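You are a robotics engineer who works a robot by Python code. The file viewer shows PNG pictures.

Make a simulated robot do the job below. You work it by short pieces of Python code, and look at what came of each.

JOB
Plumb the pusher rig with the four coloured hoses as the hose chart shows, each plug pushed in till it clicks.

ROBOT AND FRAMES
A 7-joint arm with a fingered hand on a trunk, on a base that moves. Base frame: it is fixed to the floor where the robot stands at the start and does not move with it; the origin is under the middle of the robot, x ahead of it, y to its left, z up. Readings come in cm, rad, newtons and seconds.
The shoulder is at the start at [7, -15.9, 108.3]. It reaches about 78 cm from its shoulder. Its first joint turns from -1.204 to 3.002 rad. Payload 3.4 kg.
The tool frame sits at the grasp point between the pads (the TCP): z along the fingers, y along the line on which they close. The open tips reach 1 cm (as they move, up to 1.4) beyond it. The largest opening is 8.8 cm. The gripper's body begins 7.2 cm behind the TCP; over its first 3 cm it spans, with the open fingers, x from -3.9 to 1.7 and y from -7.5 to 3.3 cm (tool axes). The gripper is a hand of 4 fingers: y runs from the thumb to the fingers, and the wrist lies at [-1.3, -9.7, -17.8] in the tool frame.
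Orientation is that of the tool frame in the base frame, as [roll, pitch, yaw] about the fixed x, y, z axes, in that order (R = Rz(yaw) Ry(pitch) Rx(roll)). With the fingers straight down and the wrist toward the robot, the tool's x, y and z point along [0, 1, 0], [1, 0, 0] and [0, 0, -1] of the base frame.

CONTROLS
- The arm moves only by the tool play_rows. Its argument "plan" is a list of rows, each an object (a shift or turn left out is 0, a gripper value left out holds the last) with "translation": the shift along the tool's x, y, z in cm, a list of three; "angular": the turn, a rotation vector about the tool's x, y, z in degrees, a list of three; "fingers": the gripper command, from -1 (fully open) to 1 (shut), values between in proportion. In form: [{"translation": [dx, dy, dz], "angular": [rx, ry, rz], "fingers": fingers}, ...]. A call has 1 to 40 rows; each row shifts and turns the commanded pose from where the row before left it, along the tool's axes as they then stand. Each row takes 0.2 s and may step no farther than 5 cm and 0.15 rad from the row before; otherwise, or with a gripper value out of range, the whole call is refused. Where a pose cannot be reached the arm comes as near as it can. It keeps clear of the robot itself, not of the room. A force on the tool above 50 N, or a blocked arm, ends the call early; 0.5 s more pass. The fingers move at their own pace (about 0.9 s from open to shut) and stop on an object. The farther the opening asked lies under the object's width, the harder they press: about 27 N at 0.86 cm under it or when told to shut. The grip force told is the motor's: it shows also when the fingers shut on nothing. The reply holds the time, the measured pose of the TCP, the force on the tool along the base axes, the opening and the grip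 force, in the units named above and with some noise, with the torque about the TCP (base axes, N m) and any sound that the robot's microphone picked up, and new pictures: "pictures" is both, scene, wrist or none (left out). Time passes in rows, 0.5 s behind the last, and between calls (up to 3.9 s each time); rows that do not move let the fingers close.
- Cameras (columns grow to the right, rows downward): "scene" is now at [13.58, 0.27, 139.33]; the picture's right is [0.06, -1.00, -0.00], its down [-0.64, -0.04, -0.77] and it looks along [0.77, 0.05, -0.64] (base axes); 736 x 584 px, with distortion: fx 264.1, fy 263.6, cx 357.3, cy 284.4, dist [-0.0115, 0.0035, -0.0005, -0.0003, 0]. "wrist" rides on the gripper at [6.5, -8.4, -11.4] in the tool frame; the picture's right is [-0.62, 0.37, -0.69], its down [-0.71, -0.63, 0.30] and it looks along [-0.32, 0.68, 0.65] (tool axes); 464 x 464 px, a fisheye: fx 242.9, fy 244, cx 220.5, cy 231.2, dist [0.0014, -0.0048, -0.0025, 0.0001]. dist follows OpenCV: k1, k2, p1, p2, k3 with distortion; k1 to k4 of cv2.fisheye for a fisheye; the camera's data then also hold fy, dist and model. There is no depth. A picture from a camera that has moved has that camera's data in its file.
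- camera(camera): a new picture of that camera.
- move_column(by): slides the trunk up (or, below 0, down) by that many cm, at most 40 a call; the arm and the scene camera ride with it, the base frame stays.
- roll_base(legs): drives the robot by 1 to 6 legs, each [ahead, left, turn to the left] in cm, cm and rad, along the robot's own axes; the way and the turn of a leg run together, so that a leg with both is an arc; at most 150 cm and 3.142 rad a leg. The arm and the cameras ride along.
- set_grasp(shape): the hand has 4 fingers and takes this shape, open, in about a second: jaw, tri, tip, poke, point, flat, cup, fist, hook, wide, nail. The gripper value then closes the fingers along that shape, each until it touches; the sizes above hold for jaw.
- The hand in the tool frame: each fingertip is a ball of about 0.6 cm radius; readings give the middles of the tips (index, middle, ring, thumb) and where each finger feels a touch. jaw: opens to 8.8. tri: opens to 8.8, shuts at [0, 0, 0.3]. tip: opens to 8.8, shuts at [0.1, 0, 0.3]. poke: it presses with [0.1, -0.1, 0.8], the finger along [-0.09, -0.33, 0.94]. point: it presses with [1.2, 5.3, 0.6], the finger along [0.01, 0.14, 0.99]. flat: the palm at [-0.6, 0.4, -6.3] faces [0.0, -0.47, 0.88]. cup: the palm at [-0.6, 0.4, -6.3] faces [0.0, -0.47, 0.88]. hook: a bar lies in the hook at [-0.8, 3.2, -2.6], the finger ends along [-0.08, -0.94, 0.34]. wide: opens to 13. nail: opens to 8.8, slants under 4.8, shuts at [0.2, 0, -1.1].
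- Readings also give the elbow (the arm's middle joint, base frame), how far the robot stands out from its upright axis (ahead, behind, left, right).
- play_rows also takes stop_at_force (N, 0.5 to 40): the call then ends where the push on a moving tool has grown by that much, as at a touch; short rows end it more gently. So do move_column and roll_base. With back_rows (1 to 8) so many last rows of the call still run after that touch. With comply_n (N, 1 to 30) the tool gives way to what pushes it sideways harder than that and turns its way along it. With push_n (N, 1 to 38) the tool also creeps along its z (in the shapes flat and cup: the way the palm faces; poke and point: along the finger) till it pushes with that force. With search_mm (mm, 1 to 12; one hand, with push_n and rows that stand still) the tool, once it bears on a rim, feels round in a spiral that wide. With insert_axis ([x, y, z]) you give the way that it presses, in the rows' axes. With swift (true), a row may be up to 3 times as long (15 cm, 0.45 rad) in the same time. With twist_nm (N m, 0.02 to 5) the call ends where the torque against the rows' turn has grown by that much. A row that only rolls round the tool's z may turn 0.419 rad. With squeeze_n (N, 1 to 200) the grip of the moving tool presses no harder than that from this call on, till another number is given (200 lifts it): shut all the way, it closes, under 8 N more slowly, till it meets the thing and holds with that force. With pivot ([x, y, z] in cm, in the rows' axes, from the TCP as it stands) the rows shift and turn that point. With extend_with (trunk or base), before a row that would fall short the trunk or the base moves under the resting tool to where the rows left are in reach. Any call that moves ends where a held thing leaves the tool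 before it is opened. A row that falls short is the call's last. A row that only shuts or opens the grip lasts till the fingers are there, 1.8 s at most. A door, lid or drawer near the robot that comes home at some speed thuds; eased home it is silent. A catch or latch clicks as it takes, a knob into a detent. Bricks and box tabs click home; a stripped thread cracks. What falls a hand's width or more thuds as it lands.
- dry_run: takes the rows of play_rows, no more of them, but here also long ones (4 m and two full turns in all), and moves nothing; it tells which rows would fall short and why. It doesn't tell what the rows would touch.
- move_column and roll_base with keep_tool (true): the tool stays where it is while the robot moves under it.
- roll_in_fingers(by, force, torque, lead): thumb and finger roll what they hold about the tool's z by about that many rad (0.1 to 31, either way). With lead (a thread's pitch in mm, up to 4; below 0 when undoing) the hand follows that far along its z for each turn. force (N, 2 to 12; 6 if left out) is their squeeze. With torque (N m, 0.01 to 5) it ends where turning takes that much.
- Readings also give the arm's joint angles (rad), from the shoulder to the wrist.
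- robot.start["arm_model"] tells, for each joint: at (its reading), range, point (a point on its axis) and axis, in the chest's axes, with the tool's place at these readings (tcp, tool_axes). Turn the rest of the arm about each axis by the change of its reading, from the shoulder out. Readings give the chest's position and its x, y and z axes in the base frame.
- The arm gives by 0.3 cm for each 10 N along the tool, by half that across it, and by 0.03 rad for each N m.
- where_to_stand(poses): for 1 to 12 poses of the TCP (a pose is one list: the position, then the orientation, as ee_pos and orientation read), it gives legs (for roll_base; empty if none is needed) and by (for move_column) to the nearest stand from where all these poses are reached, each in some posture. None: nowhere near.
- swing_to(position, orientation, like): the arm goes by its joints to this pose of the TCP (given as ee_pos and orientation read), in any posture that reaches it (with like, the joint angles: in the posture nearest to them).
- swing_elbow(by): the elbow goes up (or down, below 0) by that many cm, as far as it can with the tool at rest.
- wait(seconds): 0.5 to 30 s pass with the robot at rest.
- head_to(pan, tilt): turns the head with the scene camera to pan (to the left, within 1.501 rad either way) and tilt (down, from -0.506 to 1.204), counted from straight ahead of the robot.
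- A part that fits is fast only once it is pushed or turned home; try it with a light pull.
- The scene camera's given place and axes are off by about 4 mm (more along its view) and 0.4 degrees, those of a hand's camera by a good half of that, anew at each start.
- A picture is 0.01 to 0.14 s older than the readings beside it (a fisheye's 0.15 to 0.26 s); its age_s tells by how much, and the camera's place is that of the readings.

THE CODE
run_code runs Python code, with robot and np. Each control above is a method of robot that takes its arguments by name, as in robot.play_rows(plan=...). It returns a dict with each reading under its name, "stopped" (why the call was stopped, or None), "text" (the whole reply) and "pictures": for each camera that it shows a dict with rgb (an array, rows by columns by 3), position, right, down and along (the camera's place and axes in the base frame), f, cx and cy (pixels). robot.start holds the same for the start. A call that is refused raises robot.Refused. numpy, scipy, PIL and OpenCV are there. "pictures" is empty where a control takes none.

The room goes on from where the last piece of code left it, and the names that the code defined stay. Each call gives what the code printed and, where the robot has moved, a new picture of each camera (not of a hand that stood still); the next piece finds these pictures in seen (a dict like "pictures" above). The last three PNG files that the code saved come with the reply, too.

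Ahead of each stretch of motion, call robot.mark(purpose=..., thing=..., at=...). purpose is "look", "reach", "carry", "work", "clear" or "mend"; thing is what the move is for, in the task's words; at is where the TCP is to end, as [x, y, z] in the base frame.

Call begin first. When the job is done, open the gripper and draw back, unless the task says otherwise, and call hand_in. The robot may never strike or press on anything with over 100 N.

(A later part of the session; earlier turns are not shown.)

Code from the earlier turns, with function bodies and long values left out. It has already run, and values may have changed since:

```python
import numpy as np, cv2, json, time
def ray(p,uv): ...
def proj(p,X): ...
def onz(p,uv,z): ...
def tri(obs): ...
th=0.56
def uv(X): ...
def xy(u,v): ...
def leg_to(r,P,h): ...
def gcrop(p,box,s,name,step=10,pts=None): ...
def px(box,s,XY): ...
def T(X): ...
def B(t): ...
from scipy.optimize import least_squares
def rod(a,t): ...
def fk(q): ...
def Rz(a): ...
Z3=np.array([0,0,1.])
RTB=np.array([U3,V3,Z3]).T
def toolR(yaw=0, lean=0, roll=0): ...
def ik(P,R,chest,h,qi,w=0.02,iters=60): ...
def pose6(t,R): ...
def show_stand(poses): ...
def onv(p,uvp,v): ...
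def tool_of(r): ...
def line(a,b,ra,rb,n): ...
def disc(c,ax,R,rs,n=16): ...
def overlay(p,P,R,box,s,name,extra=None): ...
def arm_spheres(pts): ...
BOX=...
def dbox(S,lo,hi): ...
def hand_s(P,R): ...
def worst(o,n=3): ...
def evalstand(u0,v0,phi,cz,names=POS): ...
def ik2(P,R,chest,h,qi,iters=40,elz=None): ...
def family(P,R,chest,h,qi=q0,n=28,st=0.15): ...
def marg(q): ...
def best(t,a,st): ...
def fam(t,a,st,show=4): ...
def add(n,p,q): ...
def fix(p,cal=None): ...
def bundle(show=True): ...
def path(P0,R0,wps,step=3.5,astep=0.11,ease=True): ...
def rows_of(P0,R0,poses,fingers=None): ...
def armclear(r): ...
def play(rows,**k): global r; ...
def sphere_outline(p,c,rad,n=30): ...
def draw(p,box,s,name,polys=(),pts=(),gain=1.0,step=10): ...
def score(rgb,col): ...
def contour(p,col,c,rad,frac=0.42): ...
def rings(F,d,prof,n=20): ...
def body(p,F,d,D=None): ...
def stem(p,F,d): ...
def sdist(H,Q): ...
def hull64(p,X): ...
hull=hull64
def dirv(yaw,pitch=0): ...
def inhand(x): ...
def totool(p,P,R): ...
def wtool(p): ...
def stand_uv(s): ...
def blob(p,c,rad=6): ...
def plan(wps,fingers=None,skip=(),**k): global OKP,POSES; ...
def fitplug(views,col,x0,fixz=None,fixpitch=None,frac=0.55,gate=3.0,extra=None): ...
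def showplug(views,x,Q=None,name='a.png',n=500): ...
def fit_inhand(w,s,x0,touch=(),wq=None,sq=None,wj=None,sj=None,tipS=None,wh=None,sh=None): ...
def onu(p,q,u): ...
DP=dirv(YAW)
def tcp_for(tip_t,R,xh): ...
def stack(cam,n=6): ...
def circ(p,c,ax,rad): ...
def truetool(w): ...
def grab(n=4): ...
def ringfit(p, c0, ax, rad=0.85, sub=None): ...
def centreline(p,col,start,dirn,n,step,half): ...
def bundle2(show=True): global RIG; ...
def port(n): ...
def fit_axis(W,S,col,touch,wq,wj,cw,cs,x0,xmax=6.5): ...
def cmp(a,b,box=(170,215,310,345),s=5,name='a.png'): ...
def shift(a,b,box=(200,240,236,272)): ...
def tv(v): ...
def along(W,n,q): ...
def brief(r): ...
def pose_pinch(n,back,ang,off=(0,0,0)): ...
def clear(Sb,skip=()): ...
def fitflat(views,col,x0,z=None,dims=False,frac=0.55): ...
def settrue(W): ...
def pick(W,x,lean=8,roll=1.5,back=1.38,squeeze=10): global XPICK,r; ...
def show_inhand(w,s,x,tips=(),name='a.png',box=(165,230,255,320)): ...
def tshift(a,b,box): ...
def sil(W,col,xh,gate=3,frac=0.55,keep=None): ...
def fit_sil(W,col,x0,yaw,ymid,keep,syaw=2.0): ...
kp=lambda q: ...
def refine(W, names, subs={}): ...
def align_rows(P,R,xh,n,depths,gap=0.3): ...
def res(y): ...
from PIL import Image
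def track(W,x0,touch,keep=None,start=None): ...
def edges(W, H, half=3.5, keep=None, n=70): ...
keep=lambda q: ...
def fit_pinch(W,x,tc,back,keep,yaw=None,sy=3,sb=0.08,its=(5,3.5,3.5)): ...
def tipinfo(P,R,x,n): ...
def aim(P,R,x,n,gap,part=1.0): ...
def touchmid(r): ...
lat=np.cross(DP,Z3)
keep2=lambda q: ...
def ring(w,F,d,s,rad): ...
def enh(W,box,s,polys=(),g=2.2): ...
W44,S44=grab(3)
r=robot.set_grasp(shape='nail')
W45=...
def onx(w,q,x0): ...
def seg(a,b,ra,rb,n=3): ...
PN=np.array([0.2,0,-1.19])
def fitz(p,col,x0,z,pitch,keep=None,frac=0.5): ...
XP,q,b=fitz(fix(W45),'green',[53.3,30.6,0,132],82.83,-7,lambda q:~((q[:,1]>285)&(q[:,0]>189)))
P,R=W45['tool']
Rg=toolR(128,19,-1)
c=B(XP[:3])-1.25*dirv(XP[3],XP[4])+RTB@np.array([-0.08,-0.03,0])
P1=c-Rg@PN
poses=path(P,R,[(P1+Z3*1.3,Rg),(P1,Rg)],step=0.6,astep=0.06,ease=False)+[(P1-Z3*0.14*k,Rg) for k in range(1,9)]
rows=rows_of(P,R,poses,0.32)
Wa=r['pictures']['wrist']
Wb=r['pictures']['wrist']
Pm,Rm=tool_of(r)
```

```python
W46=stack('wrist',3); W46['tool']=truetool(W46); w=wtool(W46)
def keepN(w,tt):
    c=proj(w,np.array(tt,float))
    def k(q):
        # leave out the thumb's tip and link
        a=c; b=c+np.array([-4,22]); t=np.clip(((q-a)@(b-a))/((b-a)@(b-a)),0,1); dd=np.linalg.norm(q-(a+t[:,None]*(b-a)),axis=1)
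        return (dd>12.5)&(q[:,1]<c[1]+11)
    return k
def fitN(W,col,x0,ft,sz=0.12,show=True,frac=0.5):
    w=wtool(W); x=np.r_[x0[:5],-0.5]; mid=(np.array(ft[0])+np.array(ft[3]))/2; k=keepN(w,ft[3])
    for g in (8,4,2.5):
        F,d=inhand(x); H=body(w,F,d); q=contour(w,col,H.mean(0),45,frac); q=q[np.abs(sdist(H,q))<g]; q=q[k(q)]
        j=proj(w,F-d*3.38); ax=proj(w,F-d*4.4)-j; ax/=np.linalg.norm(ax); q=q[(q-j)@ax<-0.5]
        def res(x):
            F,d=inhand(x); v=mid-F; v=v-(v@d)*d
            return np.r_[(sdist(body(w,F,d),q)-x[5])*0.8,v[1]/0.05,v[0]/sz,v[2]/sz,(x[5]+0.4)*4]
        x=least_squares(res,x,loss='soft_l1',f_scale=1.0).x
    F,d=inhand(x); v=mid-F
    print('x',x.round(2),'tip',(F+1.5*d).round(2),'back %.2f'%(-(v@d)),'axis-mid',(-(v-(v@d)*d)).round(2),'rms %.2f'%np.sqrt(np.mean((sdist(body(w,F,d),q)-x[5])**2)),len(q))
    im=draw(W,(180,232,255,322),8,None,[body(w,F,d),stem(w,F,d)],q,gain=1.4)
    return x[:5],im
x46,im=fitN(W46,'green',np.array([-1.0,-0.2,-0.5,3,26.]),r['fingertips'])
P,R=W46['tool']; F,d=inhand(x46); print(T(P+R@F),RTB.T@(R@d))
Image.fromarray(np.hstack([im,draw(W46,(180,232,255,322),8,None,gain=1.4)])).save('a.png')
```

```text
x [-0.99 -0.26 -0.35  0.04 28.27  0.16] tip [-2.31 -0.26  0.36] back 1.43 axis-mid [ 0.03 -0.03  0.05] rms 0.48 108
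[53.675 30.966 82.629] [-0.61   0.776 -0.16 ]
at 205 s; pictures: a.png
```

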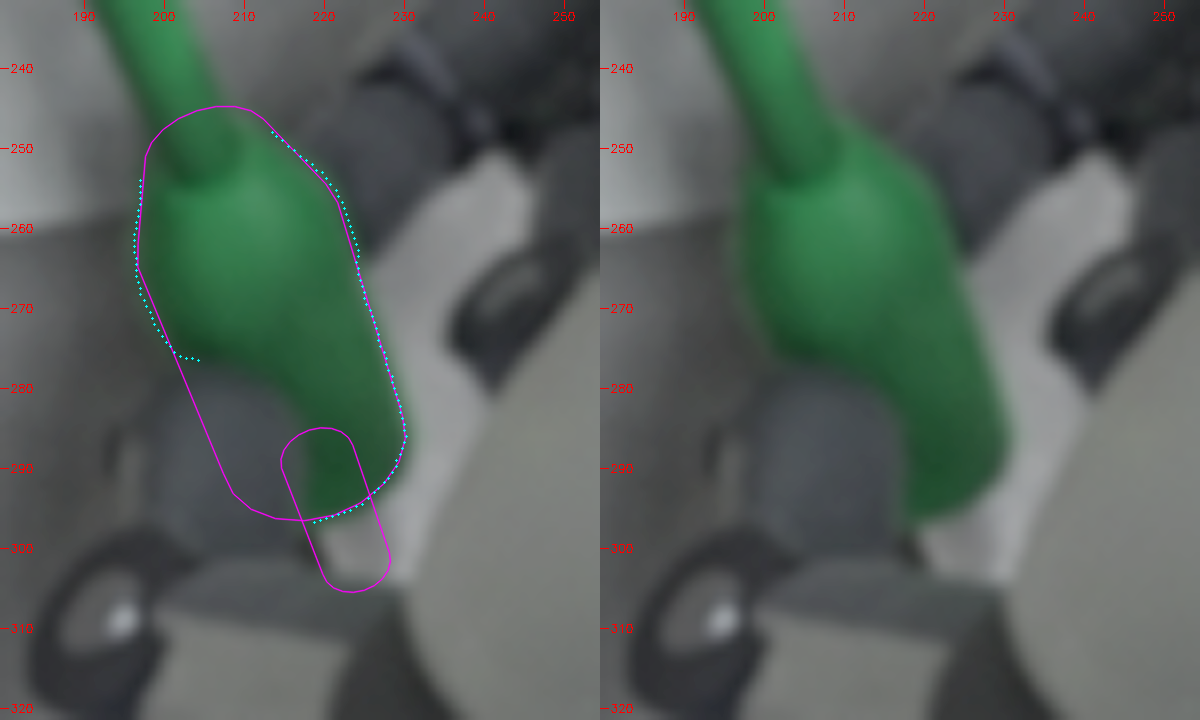

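```python
def pic(r,cam='wrist'):
    W=dict(r['pictures'][cam]); 
    for k in ('position','right','down','along'): W[k]=np.array(W[k],float)
    W['rgb']=np.asarray(W['rgb']); W['tool']=truetool(W); return W
def portov(W,P,R,n,rads=(0.9,0.33)):
    w=wtool(W); c=R.T@(B(port(n))-P); a=R.T@DP
    return [hull(w,rings(c,a,[(0,rd)],30)) for rd in rads]
Rg=toolR(86,28,22); F,d=inhand(x46); Pp=T(B(port('AIR'))-1.15*DP-Rg@(F+1.5*d))
P0=T(tool_of(r)[0])
rows=plan([(P0+[0,0,1.6],(127,19.5,0)),(np.array([53.2,30.0,85.5]),(105,24,12)),(Pp,Rg)],skip=('table',),step=1.2,astep=0.09)
if OKP:
    robot.mark(purpose='carry',thing='green hose plug to blower AIR',at=B(Pp).tolist())
    play(rows+[{}],squeeze_n=10,pictures='wrist')
    W47=pic(r); x47,im=fitN(W47,'green',x46,r['fingertips'])
    P,R=refine(W47,['MAIN']); print(T(P),T(r['ee_pos'])); tipinfo(P,R,x47,'AIR')
    Image.fromarray(np.hstack([im,draw(W47,(180,232,255,342),8*90/110,None,portov(W47,P,R,'AIR'),gain=1.4)[:720]])).save('a.png')
```

```text
13 rows; min hand clearance (('rib', 0.8, 27), 11) every row is in reach
t 208.0 | TCP [50.12 30.92 86.06] F(u,v,z) [-0.6  0.3  0.1] mean None open 1.14 grip 5.2
  q [1.368, 0.499, 1.18, 1.346, -0.384, 0.201, -1.67] elbow [ 88.  13. 112.] base [ 75.6 -27. ] 21.5 chest z 118.47
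   fingertips: [[0.3, 0.98, -1.11], [-0.74, -0.18, -4.84], [-2.13, -0.32, -5.32], [0.22, -1.37, -1.2]]
   touch: [[0.1, 0.58, -0.89], -, -, [0.29, -0.97, -1.21]]
x [-1.2  -0.   -0.33  8.22 27.06 -0.33] tip [-2.52  0.19  0.35] back 1.68 axis-mid [ 0.03 -0.02  0.07] rms 0.41 94
pose correction [0.169 0.03  0.166] [array([-3.8, -3.2])]
[50.211 30.972 86.185] [50.12 30.92 86.06]
tip: right -0.27, along -0.71, up 0.06 | yaw 92.6 pitch 3.5
at 208 s; pictures: scene, wrist, a.png
```

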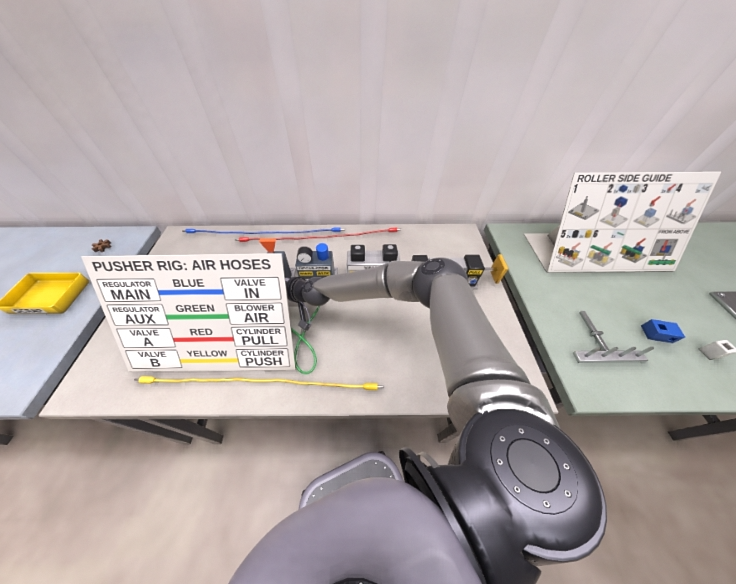

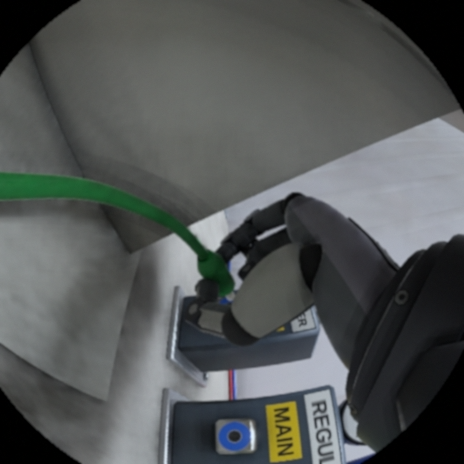

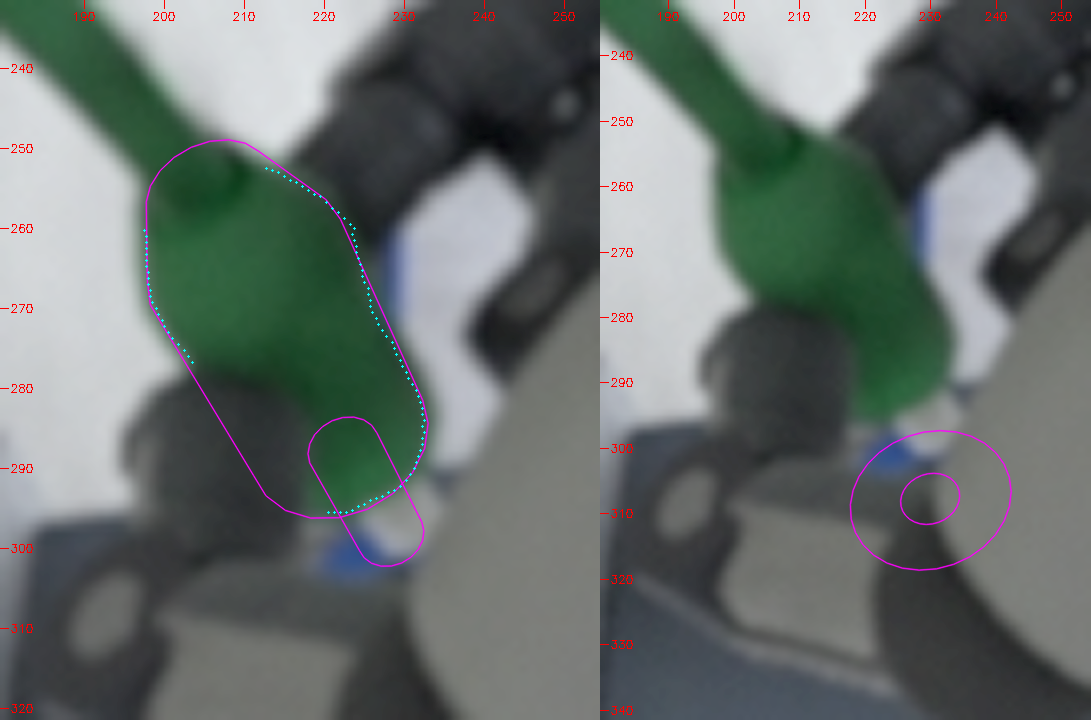

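```python
P1=P+0.35*DP+0.26*lat-0.13*Z3
poses=[(P1,R),(P1+0.15*DP,R)]+[(P1+DP*(0.15+0.16*k),R) for k in range(1,9)]
robot.mark(purpose='work',thing='green plug into blower AIR',at=poses[-1][0].tolist())
play(rows_of(P,R,poses)+[{},{}],stop_at_force=2.8,pictures='wrist')
W48=pic(r); x48,im=fitN(W48,'green',x47,r['fingertips'])
P,R=refine(W48,['MAIN']); print(T(P),T(r['ee_pos'])); tipinfo(P,R,x48,'AIR')
Image.fromarray(np.hstack([im,draw(W48,(180,232,255,322),8,None,portov(W48,P,R,'AIR'),gain=1.4)[:720]])).save('a.png')
```

```text
t 211.6 | TCP [50.4  32.37 86.2 ] F(u,v,z) [-0.4 -0.3  0. ] mean None open 1.12 grip 7.6
  q [1.347, 0.489, 1.215, 1.278, -0.414, 0.147, -1.66] elbow [ 88.  13. 112.] base [ 75.6 -27. ] 21.5 chest z 118.47
   fingertips: [[0.3, 0.98, -1.11], [-0.75, -0.24, -4.91], [-2.08, -0.37, -5.53], [0.22, -1.37, -1.2]]
   touch: [[0.17, 0.47, -0.85], -, -, [0.33, -0.93, -1.21]]
   stopped in row 10: the force on the tool changed by as much as was asked; the commanded pose now lies on the row's line, as far along as the tool got
x [-1.18 -0.15 -0.23  1.99 29.8  -0.5 ] tip [-2.48 -0.1   0.52] back 1.71 axis-mid [ 0.05 -0.01  0.08] rms 0.54 98
pose correction [0.102 0.009 0.036] [array([-0.9, -2.1])]
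[50.303 32.475 86.199] [50.404 32.371 86.2  ]
tip: right 0.02, along 0.83, up -0.20 | yaw 88.4 pitch -1.0
at 212 s; pictures: scene, wrist, a.png
```

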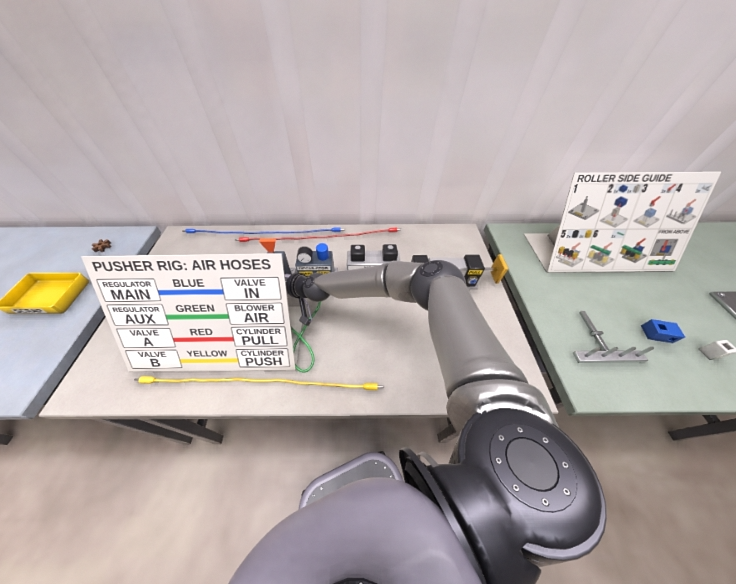

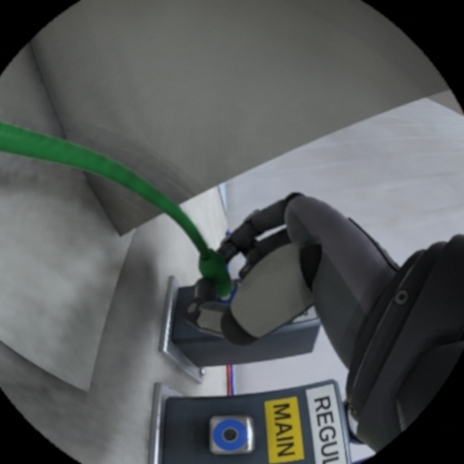

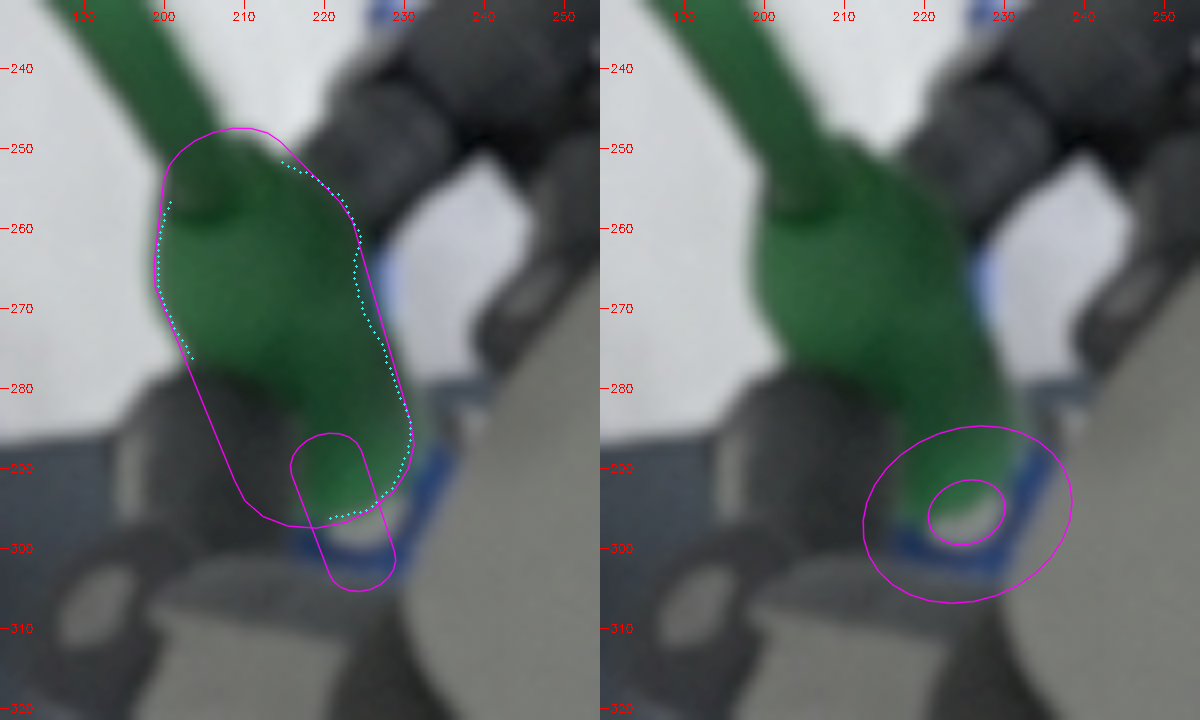

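```python
dn=R[:,2]-(R[:,2]@DP)*DP; dn/=np.linalg.norm(dn)
P1=P+0.25*DP+0.08*dn
rows=rows_of(P,R,[(P1,R)],1.0)+[{'fingers':1.0}]*3
robot.mark(purpose='work',thing='green plug into blower AIR',at=(P+0.7*DP).tolist())
play(rows,squeeze_n=200)
rows=rows_of(P1,R,[(P1+DP*0.16*k,R) for k in range(1,9)],1.0)
play(rows,stop_at_force=19,pictures='wrist')
W49=pic(r); x49,im=fitN(W49,'green',x48,r['fingertips'])
P,R=refine(W49,['MAIN']); print(T(P),T(r['ee_pos'])); tipinfo(P,R,x49,'AIR')
Image.fromarray(np.hstack([im,draw(W49,(180,232,255,322),8,None,portov(W49,P,R,'AIR'),gain=1.4)[:720]])).save('a.png')
```

```text
t 213.0 | TCP [50.38 32.39 85.97] F(u,v,z) [-0.1 -3.7 -0.7] mean [-0.8 -3.1 -0.3] open 0.99 grip 27.2
  q [1.344, 0.485, 1.215, 1.271, -0.415, 0.143, -1.658] elbow [ 88.  13. 112.] base [ 75.6 -27. ] 21.5 chest z 118.4
   fingertips: [[0.31, 0.98, -1.07], [-0.7, -0.2, -5.0], [-2.08, -0.37, -5.53], [0.23, -1.21, -1.39]]
   touch: [[0.06, 0.56, -0.8], -, -, [0.24, -0.97, -1.21]]
t 215.2 | TCP [50.16 33.1  86.02] F(u,v,z) [ -1.5 -12.   -0.5] mean None open 1.0 grip 27.5
  q [1.319, 0.468, 1.251, 1.206, -0.44, 0.093, -1.655] elbow [ 87.  13. 111.] base [ 75.6 -27. ] 21.5 chest z 118.44
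   fingertips: [[0.28, 0.99, -1.07], [-0.7, -0.2, -5.0], [-2.08, -0.37, -5.53], [0.19, -1.16, -1.27]]
   touch: [[0.2, 0.65, -0.96], -, -, [0.27, -0.93, -1.23]]
x [-1.08 -0.11 -0.51 -1.31 26.43 -0.53] tip [-2.42 -0.14  0.16] back 1.47 axis-mid [0. 0. 0.] rms 0.47 103
pose correction [0.024 0.023 0.116] [array([-2.9, -0.4])]
[50.195 33.362 86.003] [50.164 33.099 86.02 ]
tip: right 0.02, along 1.49, up -0.14 | yaw 84.5 pitch 0.7
at 215 s; pictures: scene, wrist, a.png
```

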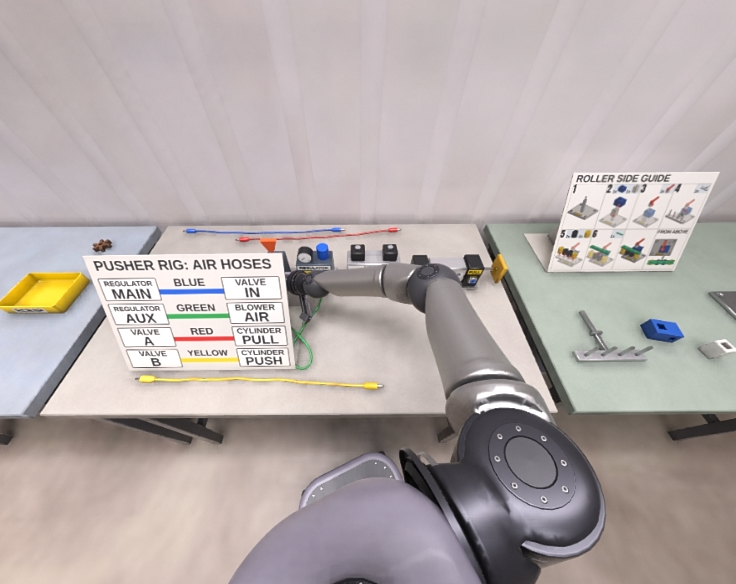

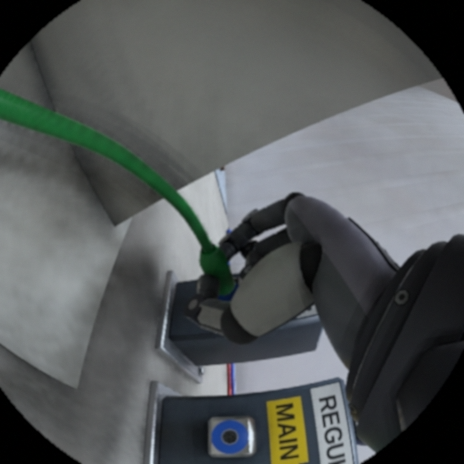

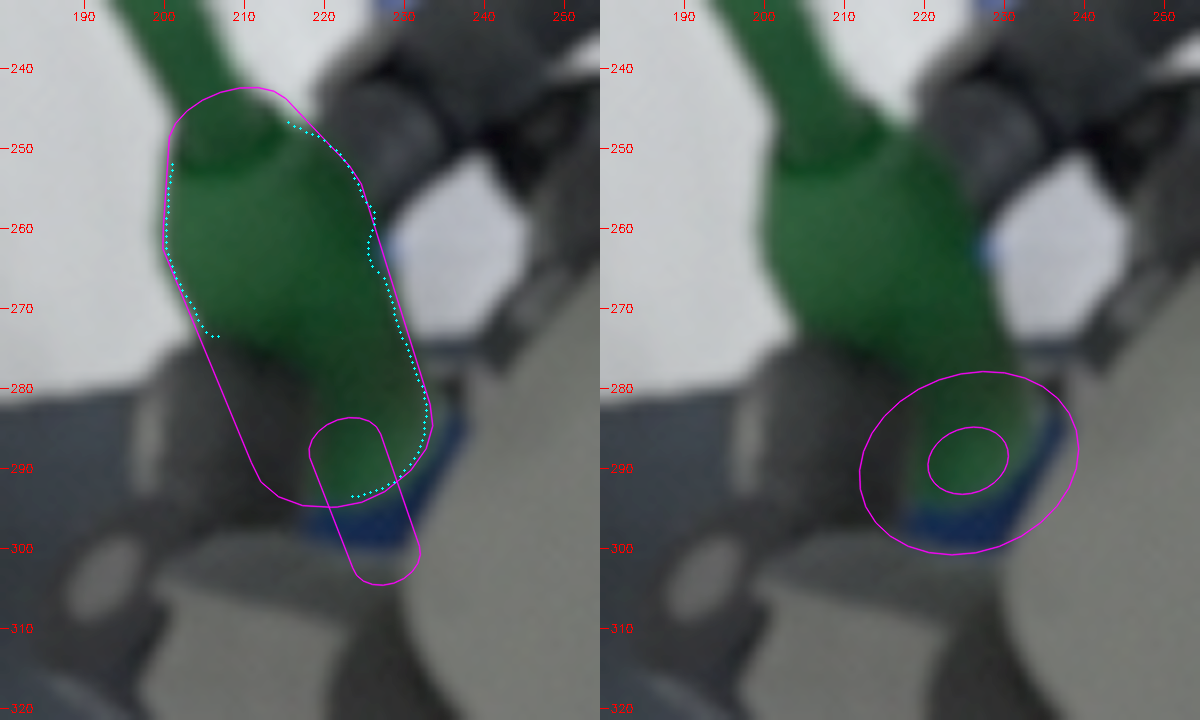

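```python
rows=rows_of(P,R,[(P+DP*0.14*k,R) for k in range(1,6)],1.0)
play(rows,stop_at_force=9,pictures='wrist')
W50=pic(r); cmp(W49,W50,box=(180,232,255,322),s=8)
```

```text
t 216.7 | TCP [50.22 33.63 86.04] F(u,v,z) [ -0.1 -16.    0.6] mean None open 1.04 grip 27.0
  q [1.307, 0.457, 1.272, 1.168, -0.45, 0.063, -1.656] elbow [ 87.  12. 111.] base [ 75.6 -27. ] 21.5 chest z 118.4
   fingertips: [[0.28, 0.99, -1.07], [-0.7, -0.2, -5.0], [-2.08, -0.37, -5.53], [0.19, -1.33, -1.19]]
   touch: [[0.2, 0.48, -0.99], -, -, [0.3, -0.95, -1.3]]
   heard: snap
at 217 s; pictures: scene, wrist, a.png
```

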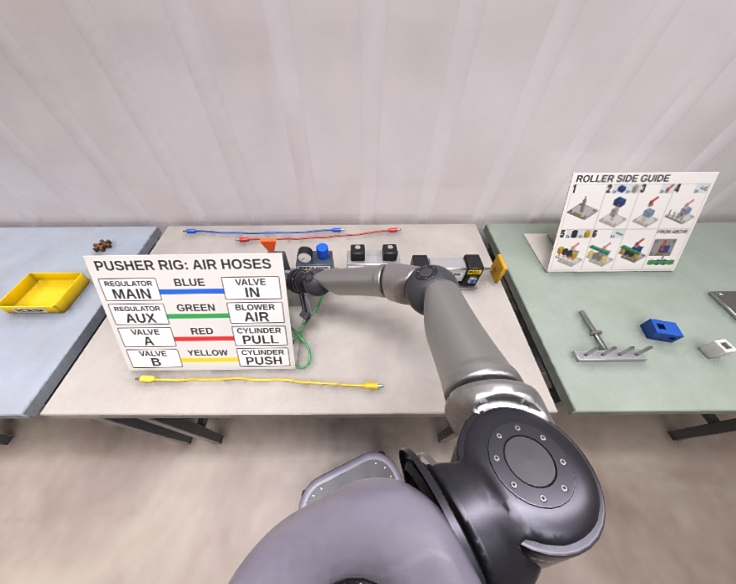

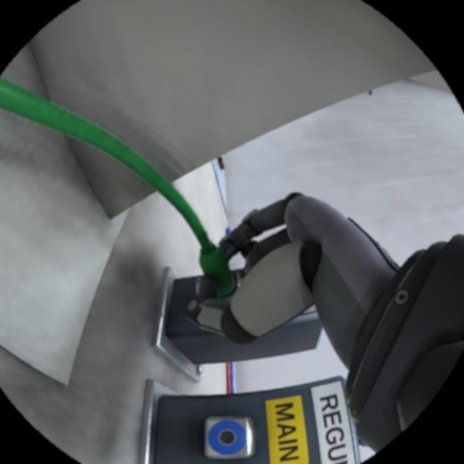

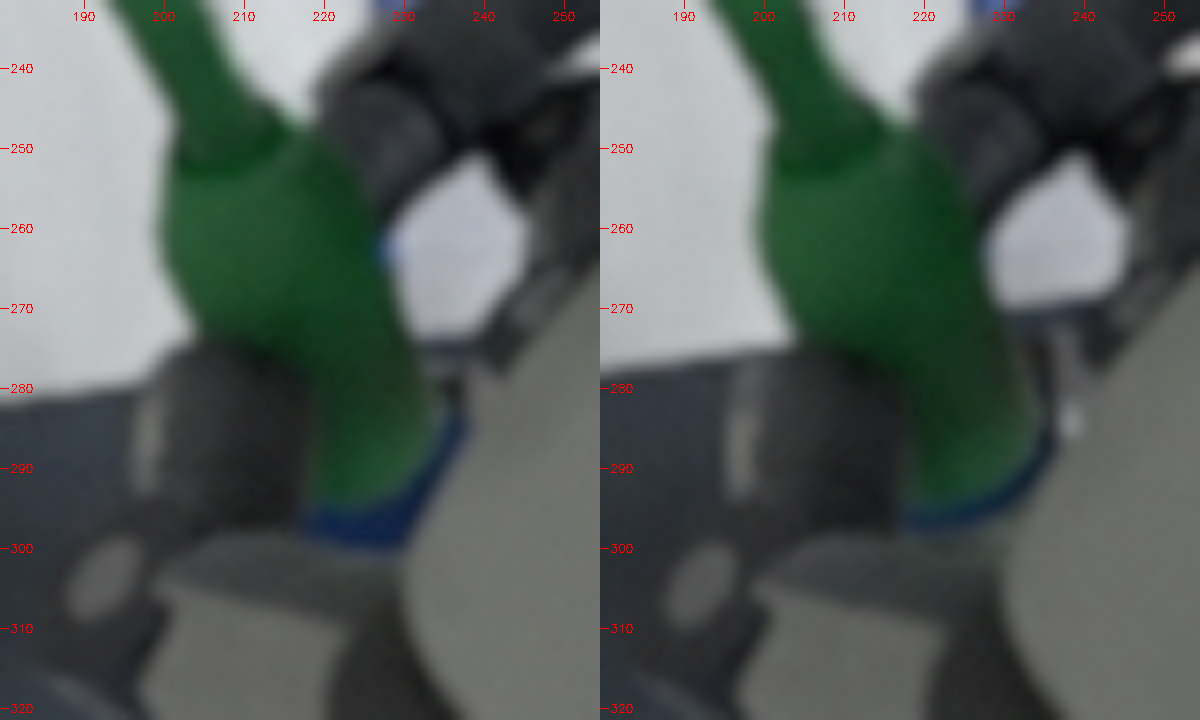

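```python
rows=rows_of(P,R,[(P-DP*k,R) for k in (0.4,0.75,1.0,1.2)],1.0)+[{},{}]
play(rows,pictures='wrist')
W51=pic(r); cmp(W50,W51,box=(180,232,255,322),s=8)
```

```text
t 218.0 | TCP [50.21 33.46 86.07] F(u,v,z) [-3.2 -0.1  1.1] mean [-3.1  0.6  0.8] open 0.94 grip 27.1
  q [1.33, 0.471, 1.241, 1.216, -0.436, 0.11, -1.648] elbow [ 87.  13. 111.] base [ 75.6 -27. ] 21.5 chest z 118.38
   fingertips: [[0.28, 0.9, -1.0], [-0.7, -0.2, -5.0], [-2.08, -0.37, -5.53], [0.06, -1.18, -1.19]]
   touch: [[0.2, 0.61, -0.91], -, -, [0.25, -0.86, -1.27]]
at 218 s; pictures: scene, wrist, a.png
```

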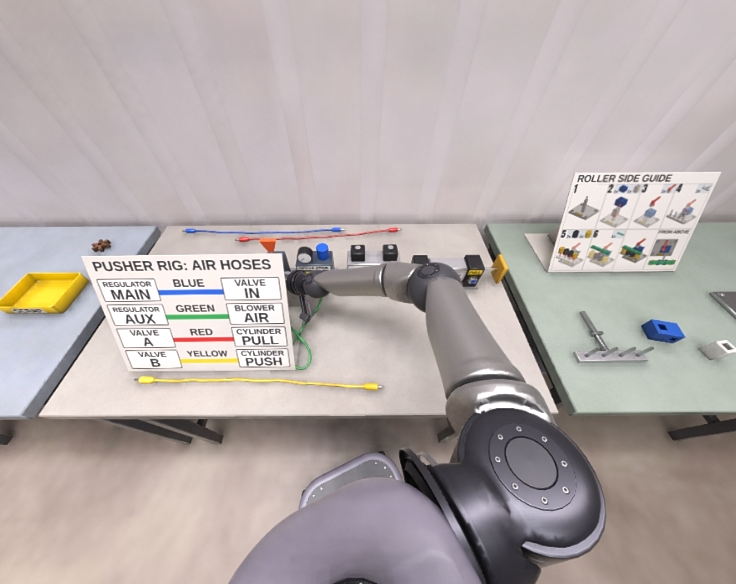

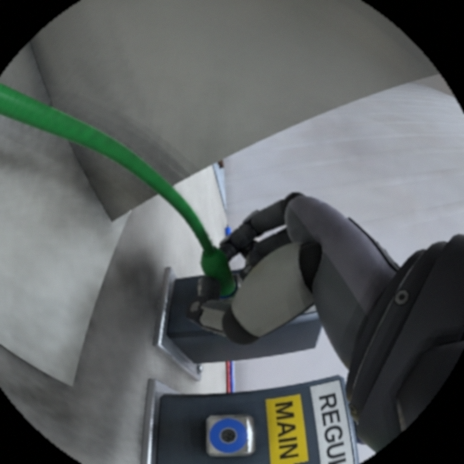

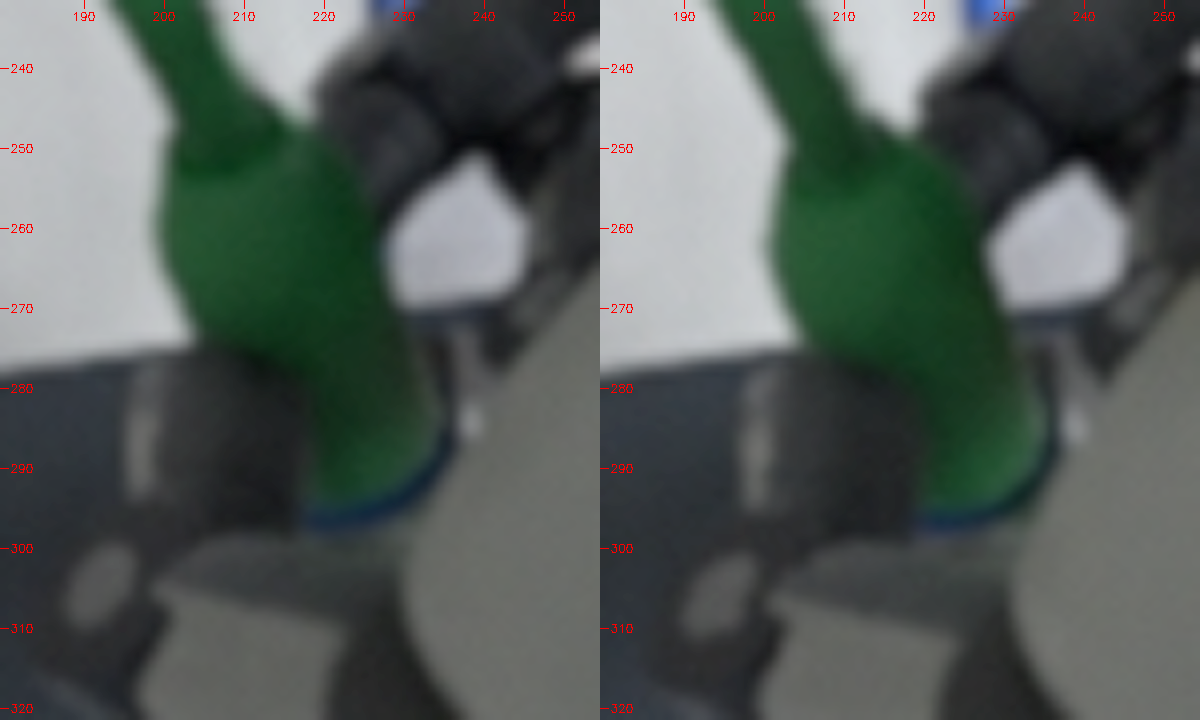

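```python
rows=rows_of(P,R,[(P-DP*k+lat*k*-0.3,R) for k in (0.18,0.33)],1.0)+[{},{}]
play(rows,pictures='wrist')
W52=pic(r); cmp(W51,W52,box=(180,232,255,322),s=8)
```

```text
t 218.9 | TCP [50.07 33.3  85.94] F(u,v,z) [-2.8  6.1 -0.8] mean [-3.1  4.6  0.2] open 0.87 grip 26.5
  q [1.339, 0.473, 1.229, 1.23, -0.429, 0.122, -1.646] elbow [ 87.  12. 111.] base [ 75.6 -27. ] 21.5 chest z 118.45
   fingertips: [[0.28, 0.9, -1.0], [-0.7, -0.2, -5.0], [-2.08, -0.37, -5.53], [0.06, -1.18, -1.19]]
   touch: [[0.14, 0.66, -0.88], -, -, [0.14, -0.87, -1.15]]
at 219 s; pictures: scene, wrist, a.png
```

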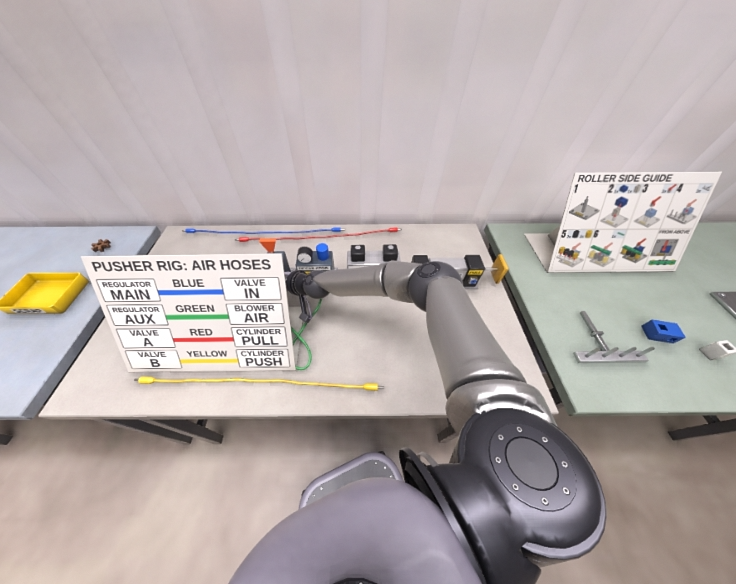

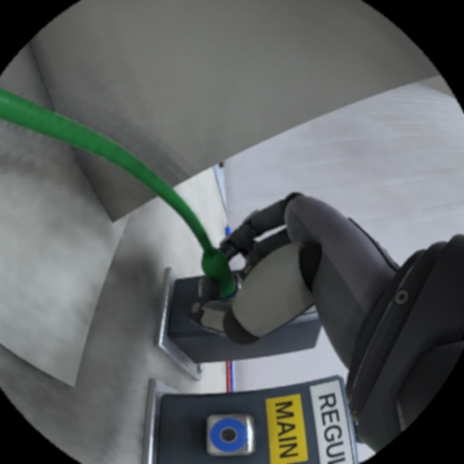

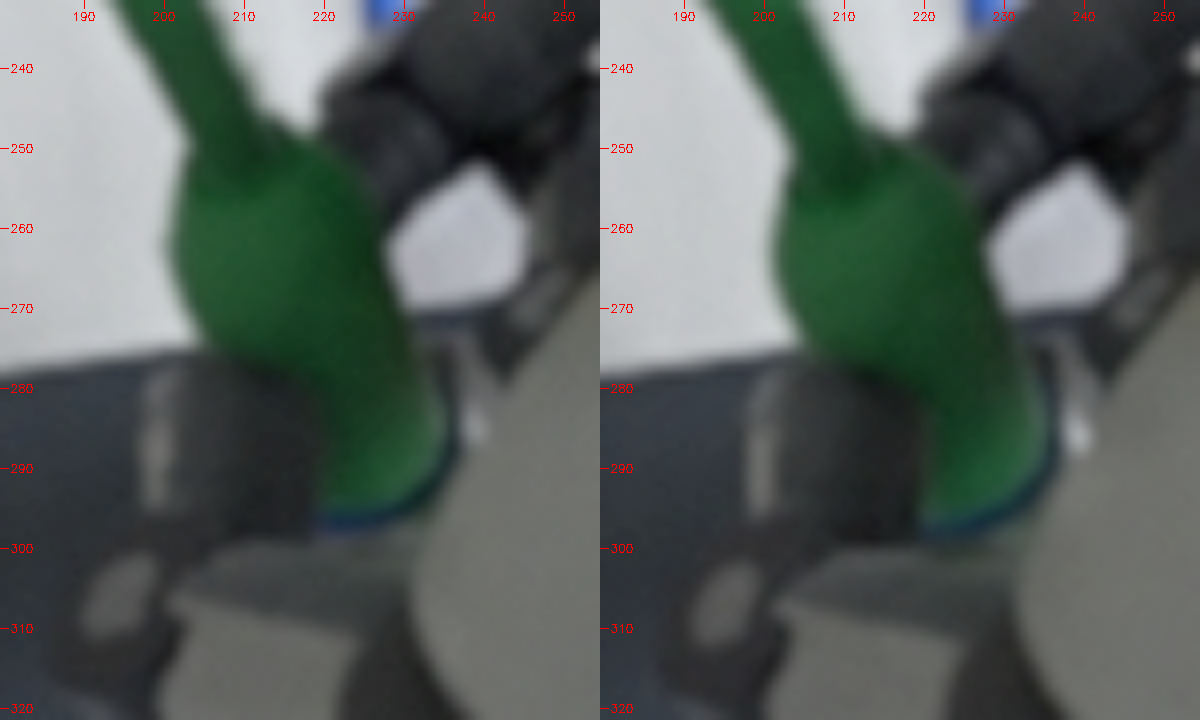

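```python
BOX['plugAIR']=((50.0,27,86.2),(51.6,34,87.8))
S52=stack('scene',3)
xr,Q=fitflat([fix(S52)],'red',[90,63,0,8]); print(xr); showplug([fix(S52)],xr,Q,n=500)
xb,Q=fitflat([fix(S52)],'blue',[69,62.5,0,0]); print(xb); showplug([fix(S52)],xb,Q,n=500,name='b.png')
for st in [(80,-9,21.5,118.5),(80,-7,21.5,118.5),(76,-8,21.5,118.5)]:
    print(st)
    for t,a in [([88.9,63,81.8],(8,20,0)),([88.9,60,112],(8,30,0)),([67.9,62.5,81.8],(0,20,0))]:
        print('  ',t); fam(t,a,st,3)
for st in [(80,-27,21.5,118.5),(84,-27,21.5,118.5)]:
    print(st)
    for t,a in [([108.5,32,86],(89,22,0)),([79,32,86],(89,22,0)),([98,10,120],(30,45,0)),([98,8,120],(60,45,0))]:
        print('  ',t); fam(t,a,st,3)
```

```text
[89.775 62.304 82.82   6.175  0.   ]
[68.532 62.787 82.82  -1.264  0.   ]
(80, -9, 21.5, 118.5)
   [88.9, 63, 81.8]
      [ 0.88  0.62  2.26  0.94 -2.77 -0.99  0.52] 0.09 3.0 [ 98.  27. 105.]
      [ 0.84  0.59  2.37  0.94  0.31  1.   -2.67] 0.19 2.7 [ 98.  27. 104.]
      [ 1.68  0.23 -0.05  0.94  1.82  0.27 -2.02] 0.63 6.4 [ 88.  31. 119.]
   [88.9, 60, 112]
      [ 1.24 -0.29 -2.47  1.37 -1.05  1.41  2.46] 0.1 13.6 [ 77.  26. 112.]
      [ 2.48  0.11 -0.14  1.37 -0.88 -0.6   0.51] 0.49 17.1 [ 88.  23. 139.]
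      [ 2.48  0.11 -0.14  1.37  2.26  0.6  -2.63] 0.37 17.1 [ 88.  23. 139.]
   [67.9, 62.5, 81.8]
     none
(80, -7, 21.5, 118.5)
   [88.9, 63, 81.8]
      [ 0.83  0.69  2.24  1.1  -2.77 -1.05  0.59] 0.09 3.6 [100.  28. 104.]
      [ 0.78  0.66  2.35  1.1   0.32  1.06 -2.6 ] 0.22 3.2 [100.  28. 103.]
      [ 1.75  0.26  0.01  1.1   1.43  0.31 -1.69] 0.66 6.9 [ 89.  33. 121.]
   [88.9, 60, 112]
      [ 1.21 -0.35 -2.46  1.48 -1.07  1.43  2.4 ] 0.05 12.3 [ 75.  27. 111.]
      [ 2.55  0.11 -0.11  1.48 -0.98 -0.59  0.6 ] 0.42 17.1 [ 89.  23. 140.]
      [ 2.55  0.11 -0.11  1.48  2.16  0.59 -2.54] 0.42 17.1 [ 89.  23. 140.]
   [67.9, 62.5, 81.8]
     none
(76, -8, 21.5, 118.5)
   [88.9, 63, 81.8]
      [ 0.74  0.68  2.46  1.05 -2.81 -1.01  0.43] 0.06 2.3 [ 97.  26. 103.]
      [ 1.73  0.33 -0.03  1.05 -1.67 -0.23  1.37] 0.73 6.7 [ 87.  32. 120.]
      [ 1.73  0.33 -0.03  1.05  1.47  0.23 -1.77] 0.73 6.7 [ 87.  32. 120.]
   [88.9, 60, 112]
      [ 1.18 -0.21 -2.51  1.47 -0.94  1.48  2.37] 0.06 11.6 [ 75.  27. 110.]
      [ 2.53  0.1  -0.25  1.47 -0.8  -0.49  0.42] 0.43 17.1 [ 85.  22. 140.]
      [ 2.54  0.15 -0.2   1.47  2.23  0.52 -2.65] 0.35 17.1 [ 86.  23. 140.]
   [67.9, 62.5, 81.8]
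     none
(80, -27, 21.5, 118.5)
   [108.5, 32, 86]
     none
   [79, 32, 86]
      [ 0.56  0.92  2.47  1.59 -1.84 -0.88 -1.  ] 0.09 9.1 [107.   4. 104.]
      [ 2.05  0.44  0.03  1.59 -1.74  0.44  0.1 ] 0.84 9.1 [ 94.  12. 128.]
      [ 2.03  0.61  0.21  1.59  1.1  -0.28 -2.89] 0.11 9.1 [ 98.  12. 126.]
   [98, 10, 120]
     none
   [98, 8, 120]
     none
(84, -27, 21.5, 118.5)
   [108.5, 32, 86]
     none
   [79, 32, 86]
      [ 0.59  0.79  2.48  1.57 -1.97 -0.94 -0.93] 0.09 9.1 [108.   5. 103.]
      [ 2.01  0.05 -0.2   1.57 -1.38  0.68  0.14] 0.45 9.1 [ 88.  11. 128.]
      [ 1.96 -0.1  -0.36  1.57  1.89 -0.83 -2.95] 0.05 9.1 [ 84.  10. 127.]
   [98, 10, 120]
     none
   [98, 8, 120]
     none
at 219 s; pictures: a.png, b.png
```

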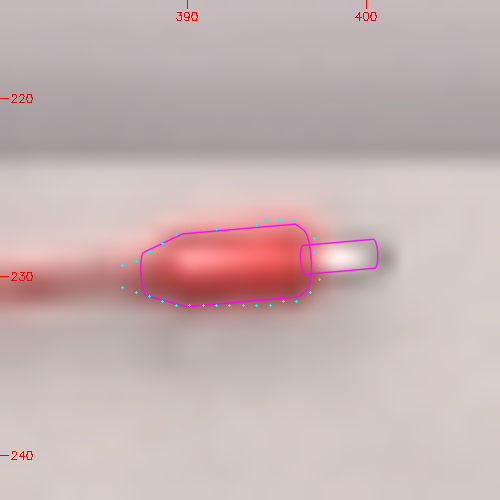

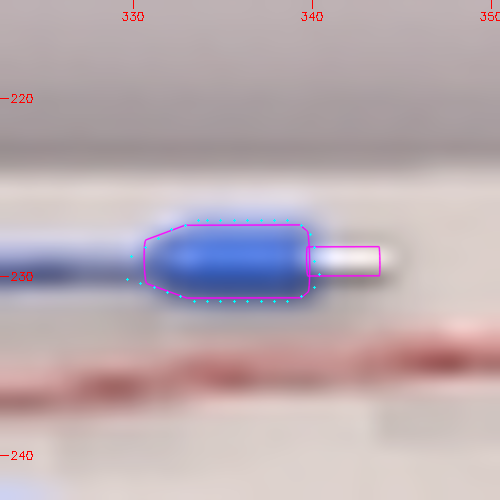

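```python
SEEDS=[np.array(s) for s in ([1.34,0.47,1.23,1.23,-0.43,0.12,-1.65],[1.68,0.23,-0.05,0.94,1.82,0.27,-2.02],[2.0,0.05,-0.2,1.57,-1.38,0.68,0.14],[2.4,0.6,0.3,1.9,-0.5,-1.0,0.0])]
def fam(t,a,st,show=4,seeds=SEEDS):
    u0,v0,phi,cz=st; out=[]; bestm=-9
    for qi in seeds:
        for q,pts in family(B(t),toolR(*a),B([u0,v0,cz]),th+np.radians(phi),qi,n=30,st=0.2):
            for flip in (0,1):
                q2=q.copy()
                if flip: q2[4]+=np.pi; q2[5]*=-1; q2[6]+=np.pi
                q2=(q2+np.pi)%(2*np.pi)-np.pi; bestm=max(bestm,marg(q2))
                if marg(q2)>0.05:
                    c=min(v[0] for v in clear(arm_spheres(pts)).values())
                    if c>1.0: out.append((q2,pts,c))
    if not out: print('     none; best margin',round(bestm,2)); return
    for sg in (-1,1):
        o=[g for g in out if np.sign(g[0][5])==sg]
        if not o: continue
        g=max(o,key=lambda g:marg(g[0])); zs=[x[1][3][2] for x in o]
        print('     ',g[0].round(2),'m',round(marg(g[0]),2),'clr',round(g[2],1),'elbow',T(g[1][3]).round(0),'z range',round(min(zs)),round(max(zs)))
for st in [(80,-27,21.5,118.5),(86,-27,10,118.5),(90,-25,21.5,118.5)]:
    print(st)
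    for t,a in [([108.5,32,86],(89,22,0)),([79,32,86],(89,22,0)),([98,10,120],(30,45,0)),([98,8,120],(60,45,0)),([95,8,120],(30,20,0))]:
        print('  ',t,a); fam(t,a,st,3)
```

```text
(80, -27, 21.5, 118.5)
   [108.5, 32, 86] (89, 22, 0)
      [ 0.97  1.47  1.69  1.15 -0.57 -0.9  -2.14] m 0.86 clr 11.6 elbow [116.  -0. 116.] z range 98 124
      [ 1.94  0.76 -0.5   1.15 -1.98  1.13  0.19] m 0.88 clr 11.6 elbow [104.  10. 123.] z range 98 124
   [79, 32, 86] (89, 22, 0)
      [ 1.88  0.87  0.57  1.59 -0.38 -0.16 -1.67] m 0.92 clr 9.1 elbow [104.  10. 122.] z range 104 127
      [ 2.05  0.52  0.11  1.59 -1.86  0.36  0.15] m 0.92 clr 9.1 elbow [ 96.  12. 127.] z range 96 128
   [98, 10, 120] (30, 45, 0)
     none; best margin -0.18
   [98, 8, 120] (60, 45, 0)
     none; best margin -0.16
   [95, 8, 120] (30, 20, 0)
     none; best margin -0.03
(86, -27, 10, 118.5)
   [108.5, 32, 86] (89, 22, 0)
      [ 1.29  1.17  1.44  1.25 -0.77 -0.78 -1.89] m 1.11 clr 11.6 elbow [122.  -0. 114.] z range 98 125
      [ 1.93  0.46 -0.28  1.25 -1.98  0.95  0.24] m 0.87 clr 11.6 elbow [109.   9. 125.] z range 98 125
   [79, 32, 86] (89, 22, 0)
      [ 1.27  0.62  1.52  1.38 -1.61 -0.58 -0.83] m 1.02 clr 9.1 elbow [110.   8. 111.] z range 100 126
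      [1.61 0.53 0.98 1.38 2.03 0.3  2.18] m 0.83 clr 9.1 elbow [108.  10. 118.] z range 100 126
   [98, 10, 120] (30, 45, 0)
     none; best margin -0.07
   [98, 8, 120] (60, 45, 0)
     none; best margin -0.19
   [95, 8, 120] (30, 20, 0)
     none; best margin 0.03
(90, -25, 21.5, 118.5)
   [108.5, 32, 86] (89, 22, 0)
      [ 1.63  1.48  0.99  1.54 -0.72 -0.6  -1.85] m 0.97 clr 11.6 elbow [126.   2. 117.] z range 94 127
      [ 2.05  0.51 -0.51  1.54 -1.74  0.98  0.01] m 0.92 clr 11.6 elbow [108.  13. 127.] z range 94 128
   [79, 32, 86] (89, 22, 0)
      [ 1.82  0.63  0.66  1.59 -1.65 -0.09 -0.22] m 0.92 clr 9.1 elbow [107.  15. 122.] z range 101 127
      [ 1.9   0.53  0.5   1.59 -1.44  0.02 -0.31] m 0.92 clr 9.0 elbow [105.  15. 124.] z range 101 128
   [98, 10, 120] (30, 45, 0)
     none; best margin -0.14
   [98, 8, 120] (60, 45, 0)
     none; best margin -0.26
   [95, 8, 120] (30, 20, 0)
     none; best margin -0.04
at 219 s; pictures: none, as the robot has not moved
```

```python
P,R=tool_of(r); P0=T(P); up=T(P-R[:,2]*3.3)
print(P0,up)
wps=[(up,R),(np.array([58,30,95.5]),(80,24,15)),(np.array([72,33,103]),(55,20,3)),(np.array([86,41,102]),(10,20,0))]
rows=plan(wps,fingers=0.32,skip=('table','plugAIR'),step=3.6,astep=0.12)
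print([worst(clear(hand_s(p,Rr),('table',)),1)[0] for p,Rr in POSES])
if OKP:
    robot.mark(purpose='clear',thing='green plug in blower AIR',at=B(wps[-1][0]).tolist())
    play([{'fingers':0.32}]+rows,pictures='both'); print(armclear(r))
```

```text
[50.067 33.302 85.94 ] [51.033 31.68  88.647]
17 rows; min hand clearance (('chart', 1.9, 4), 2) every row is in reach
[('plugAIR', -0.3, 47), ('plugAIR', 2.2, 47), ('chart', 1.9, 4), ('chart', 2.6, 23), ('chart', 2.6, 25), ('chart', 3.3, 27), ('chart', 4.8, 27), ('regtop', 7.3, 54), ('regtop', 7.9, 54), ('coils', 7.4, 54), ('coils', 7.0, 54), ('coils', 6.8, 54), ('coils', 6.6, 54), ('coils', 6.4, 47), ('coils', 6.1, 45), ('coils', 5.8, 45), ('coils', 5.6, 45)]
t 224.8 | TCP [ 86.1   40.94 101.99] F(u,v,z) [-0.  -0.6  0.1] mean None open 3.02 grip 0.1
  q [2.239, -0.162, -0.604, 1.529, 0.965, -0.264, -0.883] elbow [ 76.   6. 134.] base [ 75.6 -27. ] 21.5 chest z 118.51
   fingertips: [[0.12, 2.05, -1.11], [-0.68, -0.28, -4.01], [-2.16, -0.59, -4.69], [0.07, -2.09, -1.13]]
[('coils', 19.9, 15), ('valve', 22.9, 15)]
at 225 s; pictures: scene, wrist
```

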